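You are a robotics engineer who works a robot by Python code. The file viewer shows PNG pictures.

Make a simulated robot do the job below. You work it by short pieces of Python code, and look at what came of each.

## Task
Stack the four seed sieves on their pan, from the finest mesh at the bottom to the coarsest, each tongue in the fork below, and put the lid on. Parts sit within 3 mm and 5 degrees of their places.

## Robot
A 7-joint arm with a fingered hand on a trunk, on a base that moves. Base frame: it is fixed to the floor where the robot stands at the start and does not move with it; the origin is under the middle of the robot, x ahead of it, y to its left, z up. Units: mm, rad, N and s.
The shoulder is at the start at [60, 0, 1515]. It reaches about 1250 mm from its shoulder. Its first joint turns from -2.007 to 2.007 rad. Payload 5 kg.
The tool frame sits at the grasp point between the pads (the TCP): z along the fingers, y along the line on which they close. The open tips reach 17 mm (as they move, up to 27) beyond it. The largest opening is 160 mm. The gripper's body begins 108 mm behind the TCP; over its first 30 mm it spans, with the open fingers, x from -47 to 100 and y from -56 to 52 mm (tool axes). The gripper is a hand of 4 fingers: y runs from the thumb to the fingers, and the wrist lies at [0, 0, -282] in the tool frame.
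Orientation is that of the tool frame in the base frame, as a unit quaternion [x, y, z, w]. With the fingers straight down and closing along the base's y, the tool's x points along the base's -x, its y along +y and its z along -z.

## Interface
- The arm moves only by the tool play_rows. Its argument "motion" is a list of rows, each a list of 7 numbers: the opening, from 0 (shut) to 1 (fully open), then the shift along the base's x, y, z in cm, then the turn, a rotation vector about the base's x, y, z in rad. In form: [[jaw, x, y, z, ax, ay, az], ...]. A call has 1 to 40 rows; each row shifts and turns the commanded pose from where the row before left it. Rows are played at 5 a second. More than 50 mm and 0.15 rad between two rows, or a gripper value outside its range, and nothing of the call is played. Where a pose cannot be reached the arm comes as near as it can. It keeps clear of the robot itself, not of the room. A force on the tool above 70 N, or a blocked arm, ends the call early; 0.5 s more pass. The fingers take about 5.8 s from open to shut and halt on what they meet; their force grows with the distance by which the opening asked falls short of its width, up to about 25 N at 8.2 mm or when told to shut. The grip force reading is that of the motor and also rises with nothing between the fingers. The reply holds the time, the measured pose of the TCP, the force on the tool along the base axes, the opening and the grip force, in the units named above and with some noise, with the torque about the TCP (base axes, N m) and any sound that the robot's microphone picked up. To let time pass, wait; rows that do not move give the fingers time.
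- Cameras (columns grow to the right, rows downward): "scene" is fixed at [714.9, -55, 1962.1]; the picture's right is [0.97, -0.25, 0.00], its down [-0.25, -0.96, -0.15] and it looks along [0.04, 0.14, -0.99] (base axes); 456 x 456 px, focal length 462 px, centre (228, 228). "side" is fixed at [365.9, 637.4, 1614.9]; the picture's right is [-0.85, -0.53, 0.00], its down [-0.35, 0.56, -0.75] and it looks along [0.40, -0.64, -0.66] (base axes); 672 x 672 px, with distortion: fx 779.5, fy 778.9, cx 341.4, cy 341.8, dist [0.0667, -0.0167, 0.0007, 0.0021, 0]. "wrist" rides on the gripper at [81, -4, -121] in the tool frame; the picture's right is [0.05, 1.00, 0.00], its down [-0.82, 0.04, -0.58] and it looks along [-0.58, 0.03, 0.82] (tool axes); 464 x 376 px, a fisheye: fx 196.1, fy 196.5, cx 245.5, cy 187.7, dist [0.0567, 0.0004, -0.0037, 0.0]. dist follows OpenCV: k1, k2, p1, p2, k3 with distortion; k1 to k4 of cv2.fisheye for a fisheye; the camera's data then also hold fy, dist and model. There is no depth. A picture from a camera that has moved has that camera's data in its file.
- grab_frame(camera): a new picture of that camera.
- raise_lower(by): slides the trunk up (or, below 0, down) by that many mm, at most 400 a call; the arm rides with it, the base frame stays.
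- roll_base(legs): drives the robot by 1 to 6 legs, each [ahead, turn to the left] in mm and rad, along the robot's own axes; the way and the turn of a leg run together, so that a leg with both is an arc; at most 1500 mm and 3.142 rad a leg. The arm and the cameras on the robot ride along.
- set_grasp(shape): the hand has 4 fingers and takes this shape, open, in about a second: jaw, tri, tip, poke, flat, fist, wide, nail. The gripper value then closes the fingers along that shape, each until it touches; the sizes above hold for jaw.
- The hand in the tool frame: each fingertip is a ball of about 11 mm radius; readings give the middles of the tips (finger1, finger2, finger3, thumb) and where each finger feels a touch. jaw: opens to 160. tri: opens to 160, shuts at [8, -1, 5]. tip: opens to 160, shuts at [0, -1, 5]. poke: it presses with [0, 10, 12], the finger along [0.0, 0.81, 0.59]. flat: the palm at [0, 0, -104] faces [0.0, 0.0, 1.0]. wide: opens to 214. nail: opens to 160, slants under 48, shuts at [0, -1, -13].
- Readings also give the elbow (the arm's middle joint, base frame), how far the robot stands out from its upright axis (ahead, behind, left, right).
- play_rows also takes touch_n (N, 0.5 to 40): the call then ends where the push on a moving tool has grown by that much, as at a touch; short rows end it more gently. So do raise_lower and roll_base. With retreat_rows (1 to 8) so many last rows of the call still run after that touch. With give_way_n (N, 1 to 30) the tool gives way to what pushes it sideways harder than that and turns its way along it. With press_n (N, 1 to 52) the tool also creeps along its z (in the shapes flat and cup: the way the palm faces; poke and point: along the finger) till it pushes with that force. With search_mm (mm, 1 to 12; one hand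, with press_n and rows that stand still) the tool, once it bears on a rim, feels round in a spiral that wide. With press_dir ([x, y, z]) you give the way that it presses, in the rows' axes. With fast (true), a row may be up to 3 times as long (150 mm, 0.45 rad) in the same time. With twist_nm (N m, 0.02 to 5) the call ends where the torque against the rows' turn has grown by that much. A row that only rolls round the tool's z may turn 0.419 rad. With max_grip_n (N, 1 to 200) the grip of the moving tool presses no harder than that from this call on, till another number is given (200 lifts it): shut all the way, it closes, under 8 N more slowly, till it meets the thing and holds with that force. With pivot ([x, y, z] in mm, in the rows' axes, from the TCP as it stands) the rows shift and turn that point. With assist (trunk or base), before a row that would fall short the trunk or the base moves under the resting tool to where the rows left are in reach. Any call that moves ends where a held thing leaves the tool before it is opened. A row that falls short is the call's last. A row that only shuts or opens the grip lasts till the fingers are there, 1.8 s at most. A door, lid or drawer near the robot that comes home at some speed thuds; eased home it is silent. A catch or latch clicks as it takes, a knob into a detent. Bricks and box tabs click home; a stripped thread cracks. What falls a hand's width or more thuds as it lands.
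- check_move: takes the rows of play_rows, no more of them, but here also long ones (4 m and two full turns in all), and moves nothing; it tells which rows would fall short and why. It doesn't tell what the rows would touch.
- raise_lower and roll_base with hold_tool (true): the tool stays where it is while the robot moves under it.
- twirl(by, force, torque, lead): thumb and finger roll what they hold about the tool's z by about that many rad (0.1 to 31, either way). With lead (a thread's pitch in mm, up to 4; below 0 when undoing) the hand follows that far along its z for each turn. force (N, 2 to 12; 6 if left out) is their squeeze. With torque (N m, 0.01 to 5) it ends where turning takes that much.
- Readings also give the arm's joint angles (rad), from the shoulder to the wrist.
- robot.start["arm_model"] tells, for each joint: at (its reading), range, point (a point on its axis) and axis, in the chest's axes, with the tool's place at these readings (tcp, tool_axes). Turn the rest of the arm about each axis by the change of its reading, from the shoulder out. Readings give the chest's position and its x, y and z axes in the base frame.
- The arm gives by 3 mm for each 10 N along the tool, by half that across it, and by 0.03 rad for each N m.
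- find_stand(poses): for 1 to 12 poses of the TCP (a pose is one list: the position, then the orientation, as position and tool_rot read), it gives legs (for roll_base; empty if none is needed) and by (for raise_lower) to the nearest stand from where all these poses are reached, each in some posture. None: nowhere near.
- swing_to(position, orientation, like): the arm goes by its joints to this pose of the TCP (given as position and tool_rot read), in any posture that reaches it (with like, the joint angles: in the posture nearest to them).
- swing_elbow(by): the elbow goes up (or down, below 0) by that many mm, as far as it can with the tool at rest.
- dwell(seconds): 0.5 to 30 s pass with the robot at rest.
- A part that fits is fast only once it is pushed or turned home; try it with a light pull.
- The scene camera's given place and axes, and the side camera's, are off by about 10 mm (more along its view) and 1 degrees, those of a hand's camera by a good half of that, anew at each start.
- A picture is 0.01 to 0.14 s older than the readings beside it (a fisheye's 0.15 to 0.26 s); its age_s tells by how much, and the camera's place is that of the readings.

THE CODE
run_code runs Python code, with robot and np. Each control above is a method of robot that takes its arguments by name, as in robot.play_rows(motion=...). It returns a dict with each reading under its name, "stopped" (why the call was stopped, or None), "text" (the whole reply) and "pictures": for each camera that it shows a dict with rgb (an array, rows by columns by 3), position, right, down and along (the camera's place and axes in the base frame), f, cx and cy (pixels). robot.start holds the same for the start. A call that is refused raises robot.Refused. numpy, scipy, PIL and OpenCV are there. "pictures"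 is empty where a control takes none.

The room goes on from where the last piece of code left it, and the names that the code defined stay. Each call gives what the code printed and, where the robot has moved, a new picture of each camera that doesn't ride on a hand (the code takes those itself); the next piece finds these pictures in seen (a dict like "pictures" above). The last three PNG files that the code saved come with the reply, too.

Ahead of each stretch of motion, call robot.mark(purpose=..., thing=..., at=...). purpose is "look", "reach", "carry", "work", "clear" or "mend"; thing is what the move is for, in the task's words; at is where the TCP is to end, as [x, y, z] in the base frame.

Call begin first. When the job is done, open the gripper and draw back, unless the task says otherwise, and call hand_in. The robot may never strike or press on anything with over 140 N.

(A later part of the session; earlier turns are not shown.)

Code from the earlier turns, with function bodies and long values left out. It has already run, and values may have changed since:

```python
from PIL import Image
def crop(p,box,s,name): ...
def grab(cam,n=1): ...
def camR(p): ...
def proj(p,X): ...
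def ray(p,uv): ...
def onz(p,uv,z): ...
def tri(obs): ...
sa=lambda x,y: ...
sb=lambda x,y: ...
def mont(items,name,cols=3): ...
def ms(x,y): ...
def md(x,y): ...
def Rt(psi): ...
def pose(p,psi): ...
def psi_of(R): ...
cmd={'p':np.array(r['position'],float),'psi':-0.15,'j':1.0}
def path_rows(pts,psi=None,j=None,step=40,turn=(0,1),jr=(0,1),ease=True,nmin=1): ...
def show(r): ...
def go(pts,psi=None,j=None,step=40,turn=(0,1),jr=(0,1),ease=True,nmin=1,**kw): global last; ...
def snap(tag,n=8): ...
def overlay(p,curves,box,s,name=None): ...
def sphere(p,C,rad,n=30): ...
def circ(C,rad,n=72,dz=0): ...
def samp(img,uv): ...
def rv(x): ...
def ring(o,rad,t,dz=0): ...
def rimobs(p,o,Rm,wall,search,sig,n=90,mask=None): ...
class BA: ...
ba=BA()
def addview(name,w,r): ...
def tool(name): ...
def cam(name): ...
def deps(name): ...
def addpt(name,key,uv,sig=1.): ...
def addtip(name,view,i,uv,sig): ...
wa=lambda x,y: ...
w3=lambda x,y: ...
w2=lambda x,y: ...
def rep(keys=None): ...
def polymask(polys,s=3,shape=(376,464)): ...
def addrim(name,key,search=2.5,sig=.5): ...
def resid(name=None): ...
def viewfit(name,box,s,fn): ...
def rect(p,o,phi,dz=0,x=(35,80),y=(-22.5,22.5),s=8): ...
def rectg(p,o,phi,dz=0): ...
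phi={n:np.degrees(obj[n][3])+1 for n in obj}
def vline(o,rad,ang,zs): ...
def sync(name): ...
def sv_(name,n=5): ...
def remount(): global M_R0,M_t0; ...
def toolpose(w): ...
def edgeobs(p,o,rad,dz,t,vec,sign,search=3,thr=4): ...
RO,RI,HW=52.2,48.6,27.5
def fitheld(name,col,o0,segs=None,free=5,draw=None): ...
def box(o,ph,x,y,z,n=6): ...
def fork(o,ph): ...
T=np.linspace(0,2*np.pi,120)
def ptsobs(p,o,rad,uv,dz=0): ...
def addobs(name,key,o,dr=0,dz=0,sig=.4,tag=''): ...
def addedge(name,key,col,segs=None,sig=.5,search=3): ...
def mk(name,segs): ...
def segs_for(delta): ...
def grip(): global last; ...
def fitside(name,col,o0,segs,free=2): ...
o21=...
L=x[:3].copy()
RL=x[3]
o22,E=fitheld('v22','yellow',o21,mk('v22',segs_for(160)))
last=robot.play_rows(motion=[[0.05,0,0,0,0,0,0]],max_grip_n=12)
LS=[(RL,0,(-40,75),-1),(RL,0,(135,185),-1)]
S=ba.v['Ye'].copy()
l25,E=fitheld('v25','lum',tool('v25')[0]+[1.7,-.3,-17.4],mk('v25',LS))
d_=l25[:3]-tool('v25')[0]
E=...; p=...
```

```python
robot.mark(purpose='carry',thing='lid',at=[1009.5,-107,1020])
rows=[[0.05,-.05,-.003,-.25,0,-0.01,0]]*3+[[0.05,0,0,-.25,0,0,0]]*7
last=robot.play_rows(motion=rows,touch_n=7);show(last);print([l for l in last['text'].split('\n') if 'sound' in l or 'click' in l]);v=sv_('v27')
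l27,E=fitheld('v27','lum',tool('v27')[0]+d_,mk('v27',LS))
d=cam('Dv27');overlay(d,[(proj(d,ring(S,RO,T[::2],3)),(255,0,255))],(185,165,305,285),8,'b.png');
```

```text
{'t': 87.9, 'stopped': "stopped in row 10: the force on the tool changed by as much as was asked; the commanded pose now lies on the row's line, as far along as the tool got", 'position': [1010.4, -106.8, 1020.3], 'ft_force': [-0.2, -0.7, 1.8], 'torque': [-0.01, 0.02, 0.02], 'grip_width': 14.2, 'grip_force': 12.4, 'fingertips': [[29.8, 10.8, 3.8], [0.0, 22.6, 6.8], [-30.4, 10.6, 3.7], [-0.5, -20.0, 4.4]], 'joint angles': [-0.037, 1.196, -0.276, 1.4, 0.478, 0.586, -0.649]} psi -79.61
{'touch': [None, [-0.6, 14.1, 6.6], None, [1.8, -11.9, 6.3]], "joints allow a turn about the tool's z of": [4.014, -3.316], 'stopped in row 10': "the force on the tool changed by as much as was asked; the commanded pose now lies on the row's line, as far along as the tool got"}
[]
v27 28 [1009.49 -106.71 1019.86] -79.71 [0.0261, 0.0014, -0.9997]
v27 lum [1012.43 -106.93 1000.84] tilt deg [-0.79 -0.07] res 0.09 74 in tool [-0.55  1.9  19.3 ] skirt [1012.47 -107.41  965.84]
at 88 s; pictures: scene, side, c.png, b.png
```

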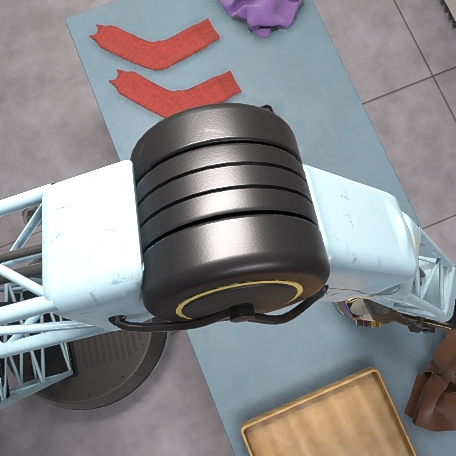

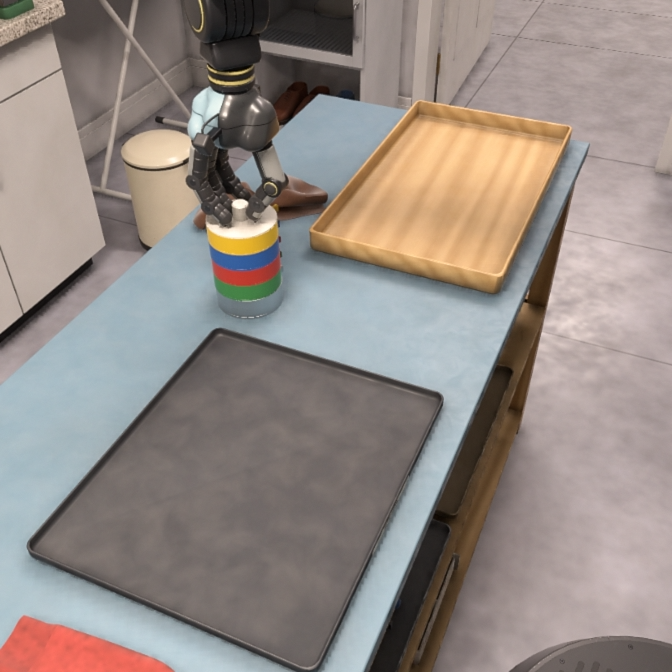

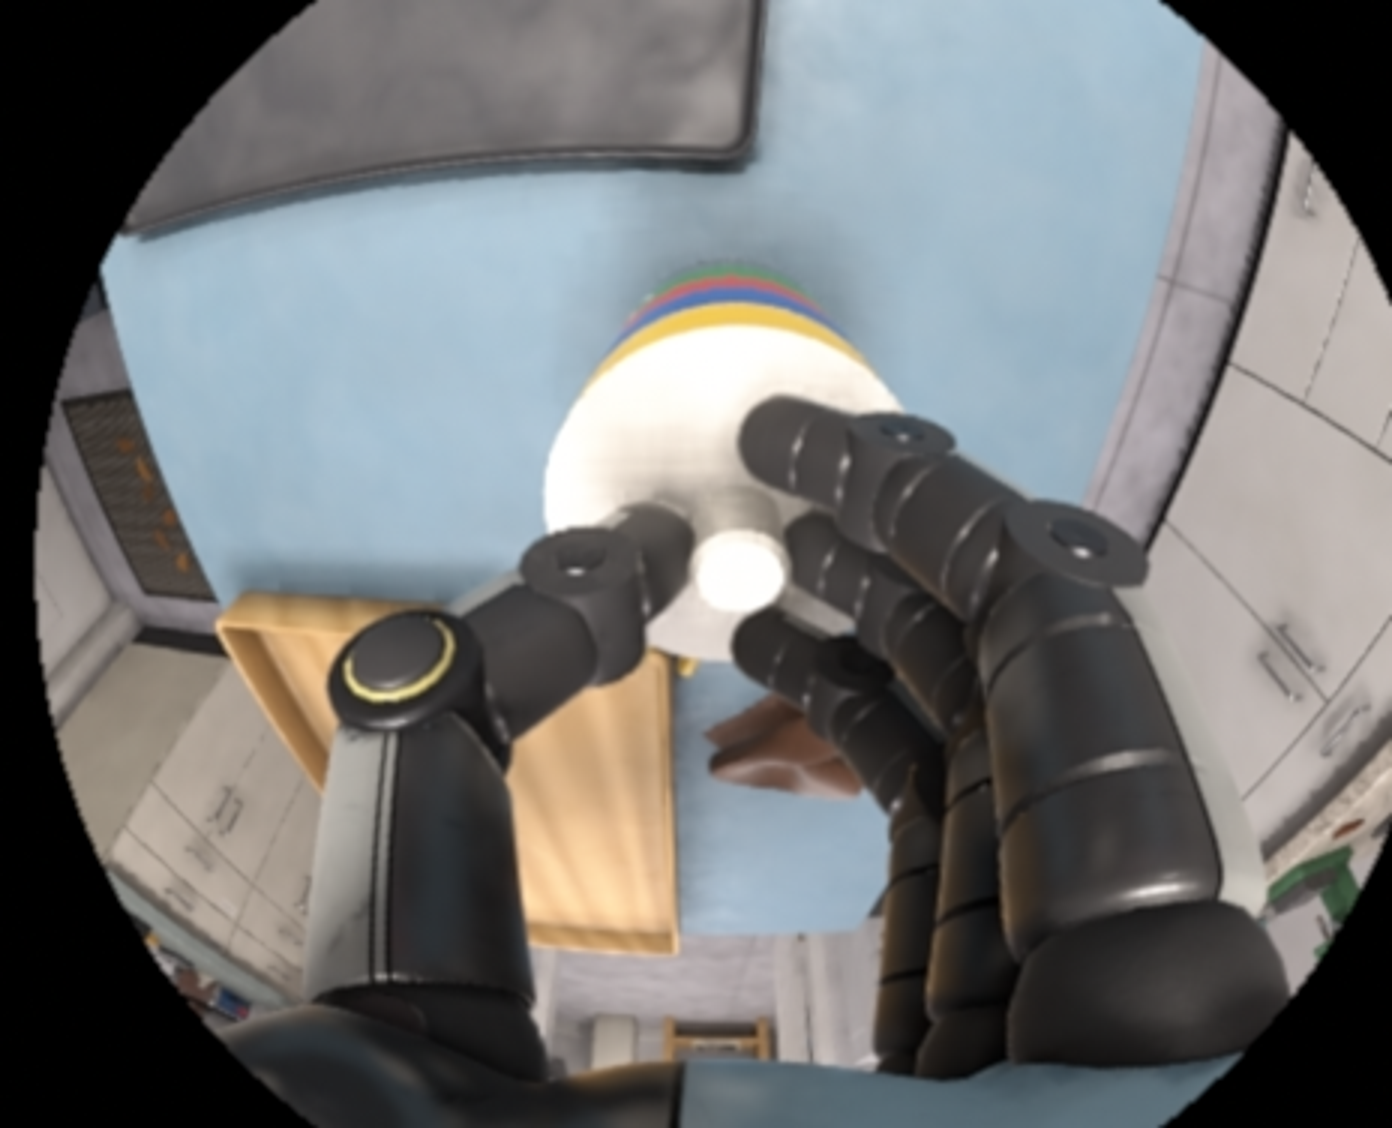

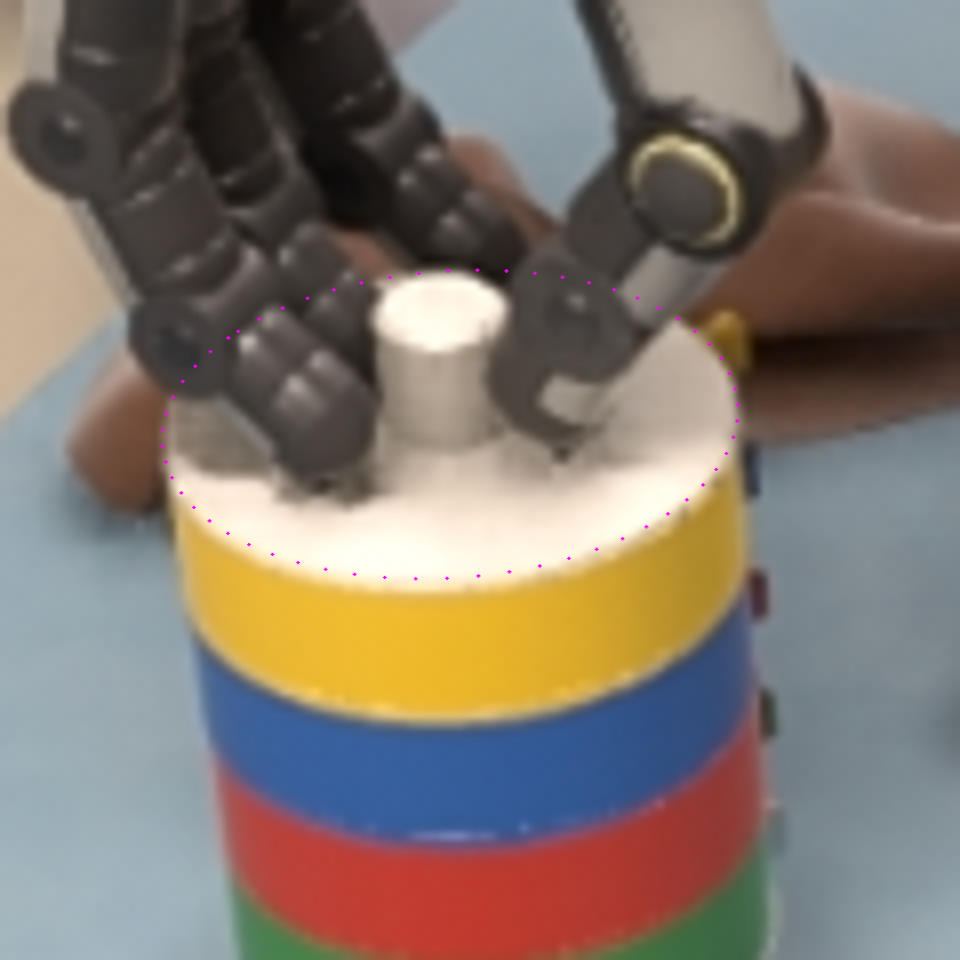

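```python
sync('v27')
robot.mark(purpose='clear',thing='lid',at=[860,-10,1150])
last=robot.play_rows(motion=[[0.24,0,0,0,0,0,0]]);cmd['j']=0.24;show(last)
go([cmd['p']+[0,0,75],[860,-10,1150]],j=0.6,jr=(0.03,1),step=24);v=sv_('v28')
d=cam('Dv28');s=cam('Sv28')
a=overlay(d,[],(185,185,305,325),8);b=overlay(s,[(proj(s,ring(S,RO,T[::2],2.5)),(255,0,255))],(325,255,415,345),1120/90)
Image.fromarray(np.hstack([a,b[:1120]])).save('b.png')
print(fitside('Sv28','lum',S+[0,0,2.5],[(RL,0,(0,360),-1)]),S,ba.v['Bl'],ba.v['Rd'],ba.v['G'],ba.v['pan'])
```

```text
{'t': 89.6, 'stopped': None, 'position': [1010.5, -106.7, 1020.2], 'ft_force': [-0.5, -0.1, 0.6], 'torque': [0.01, 0.02, 0.01], 'grip_width': 45.7, 'grip_force': 0.0, 'fingertips': [[29.9, 29.4, 6.7], [-0.4, 29.8, 6.0], [-29.9, 28.8, 5.8], [-0.6, -39.1, 4.5]], 'joint angles': [-0.038, 1.196, -0.276, 1.398, 0.478, 0.588, -0.648]} psi -79.61
{'mean force': [0.13, -0.07, 1.24], 'touch': [None, None, None, [4.0, -43.3, 17.6]], "joints allow a turn about the tool's z of": [4.014, -3.316]}
{'t': 93.2, 'stopped': None, 'position': [858.8, -9.3, 1149.3], 'ft_force': [0.5, -0.4, 0.3], 'torque': [0.04, -0.01, -0.03], 'grip_width': 91.1, 'grip_force': 0.0, 'fingertips': [[29.2, 56.1, 5.8], [0.2, 56.3, 6.4], [-30.3, 55.8, 6.3], [-0.2, -58.3, 4.2]], 'joint angles': [-0.201, 0.801, -0.265, 1.957, 0.487, 0.415, -0.614]} psi -79.7
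{"joints allow a turn about the tool's z of": [4.189, -3.84]}
v28 29 [ 858.87   -9.32 1149.48] -79.76 [0.0273, -0.001, -0.9996]
Sv28 lum [1012.18 -106.88 1001.68] 0.1
[1012.18 -106.88 1001.68] [1012.32 -107.35  999.18] [1011.1  -107.73  970.63] [1012.1  -107.92  943.46] [1011.54 -108.17  914.96] [1011.01 -108.3   886.92]
at 93 s; pictures: scene, side, c.png
```

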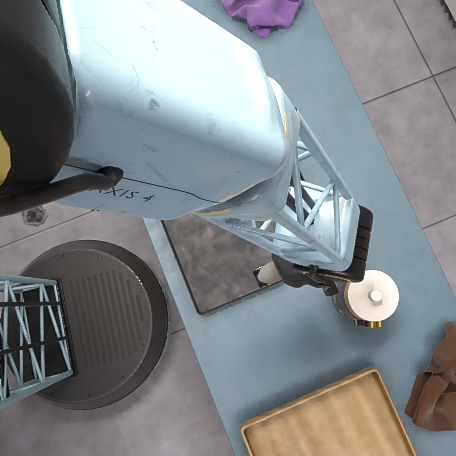

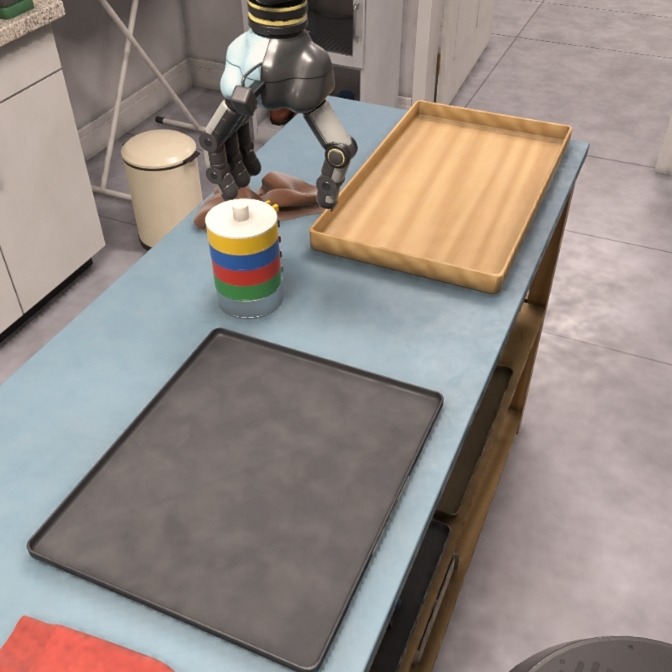

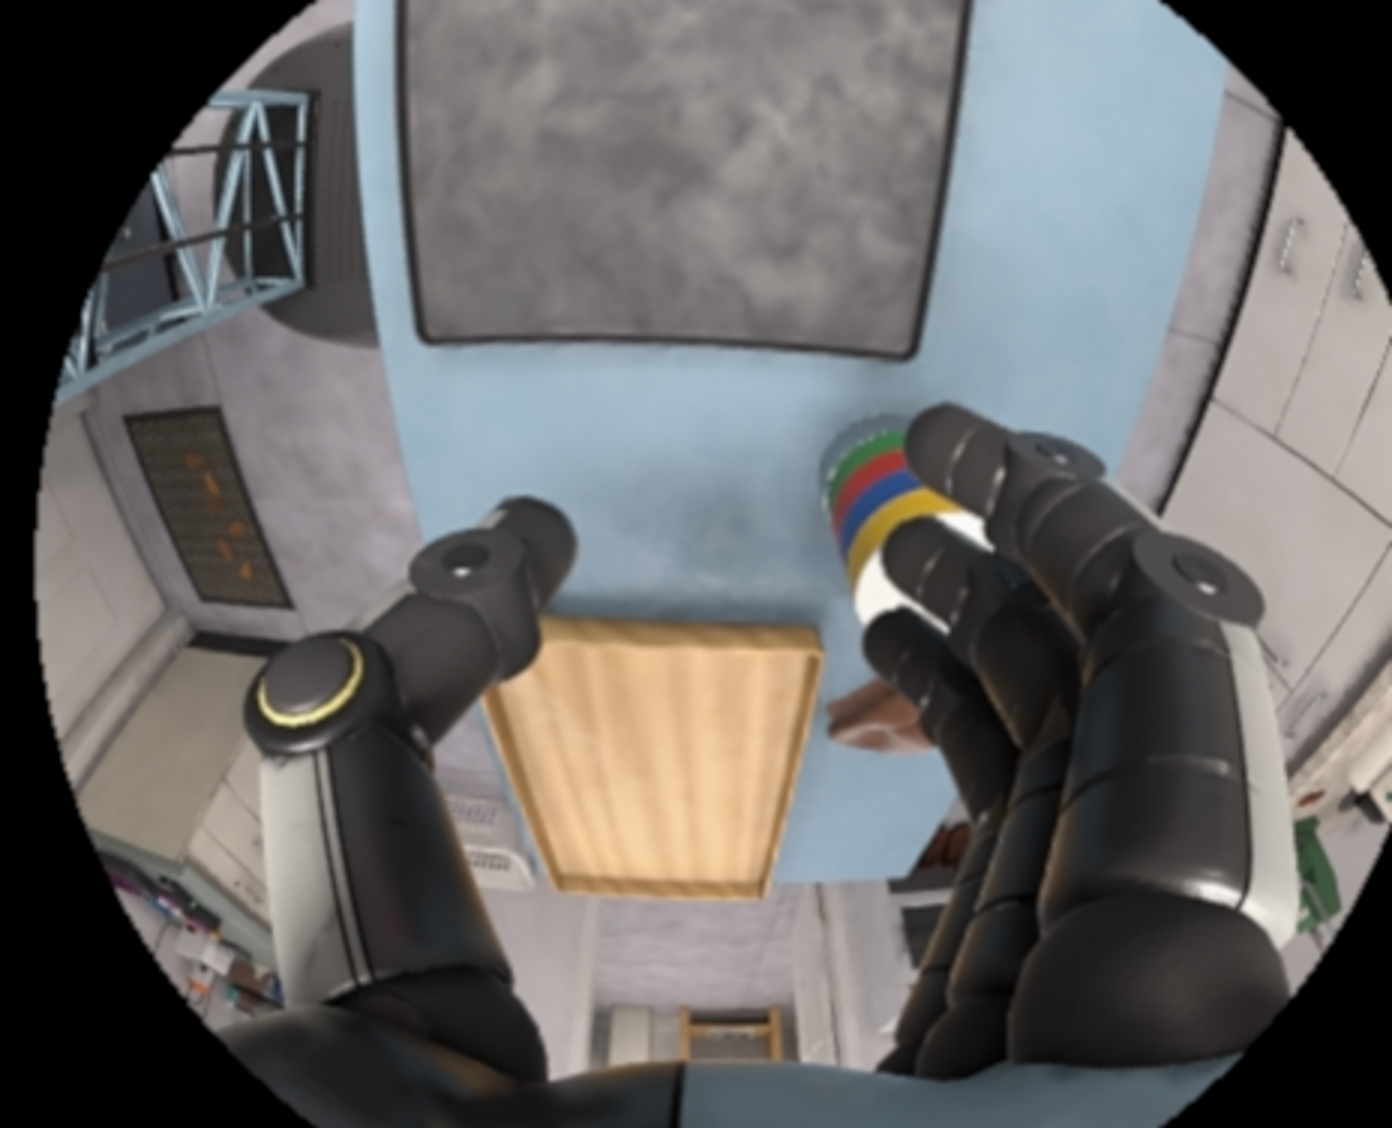

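```python
P0=ba.v['pan']
overlay(d,[],(185,185,305,325),8,'final_side.png')
overlay(s,[(proj(s,fork(P0+[0,0,28*i],-100.6)[[15,16,17,33,34,35]]),(255,0,255)) for i in range(5)],(325,255,415,345),11,'final_top.png');
```

```text
at 93 s; pictures: final_side.png, final_top.png
```

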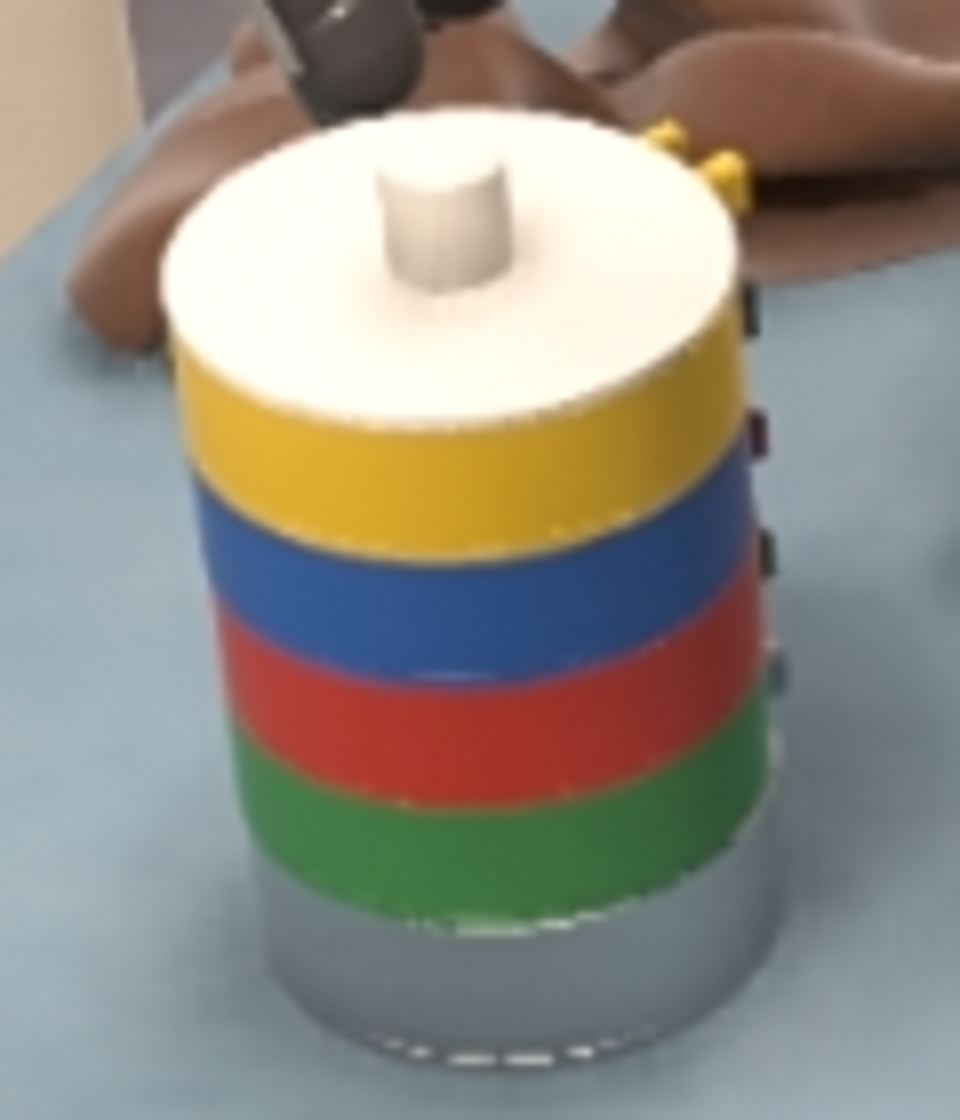

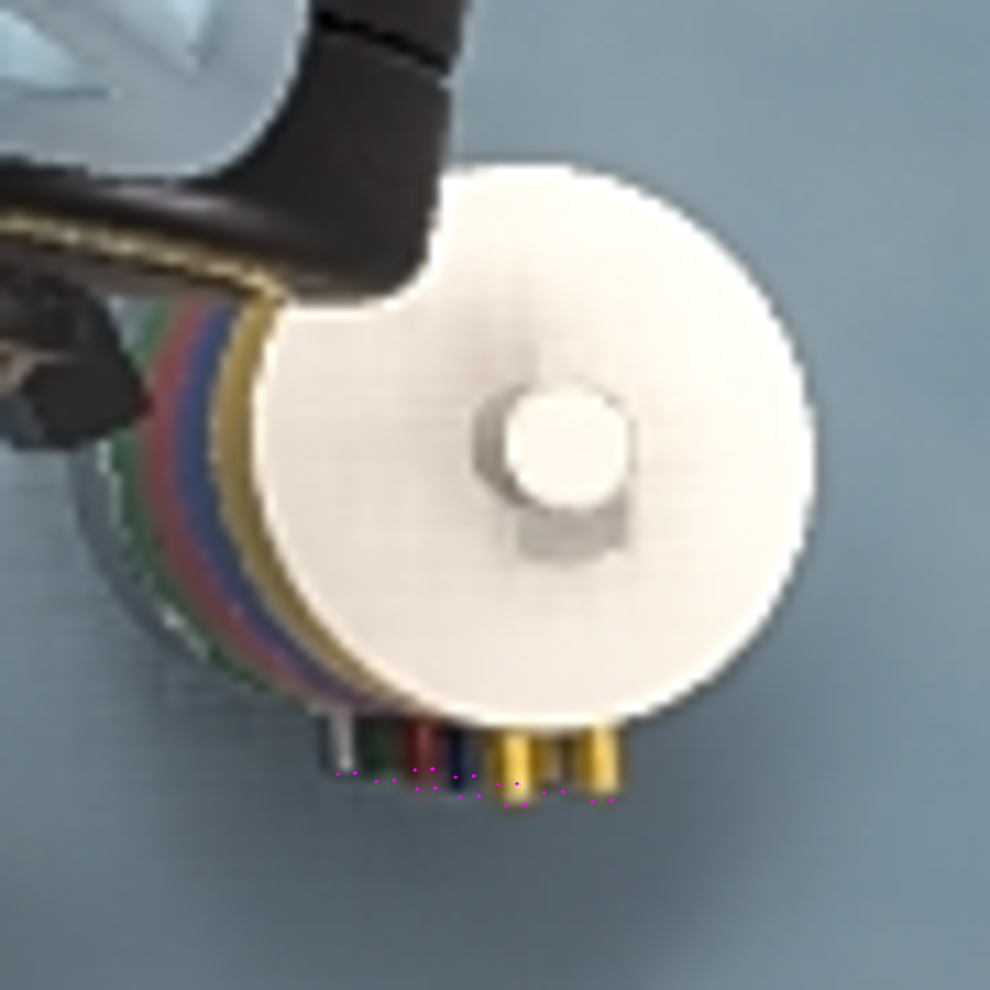

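Request:
hand_in()

```text
Handed in.
```

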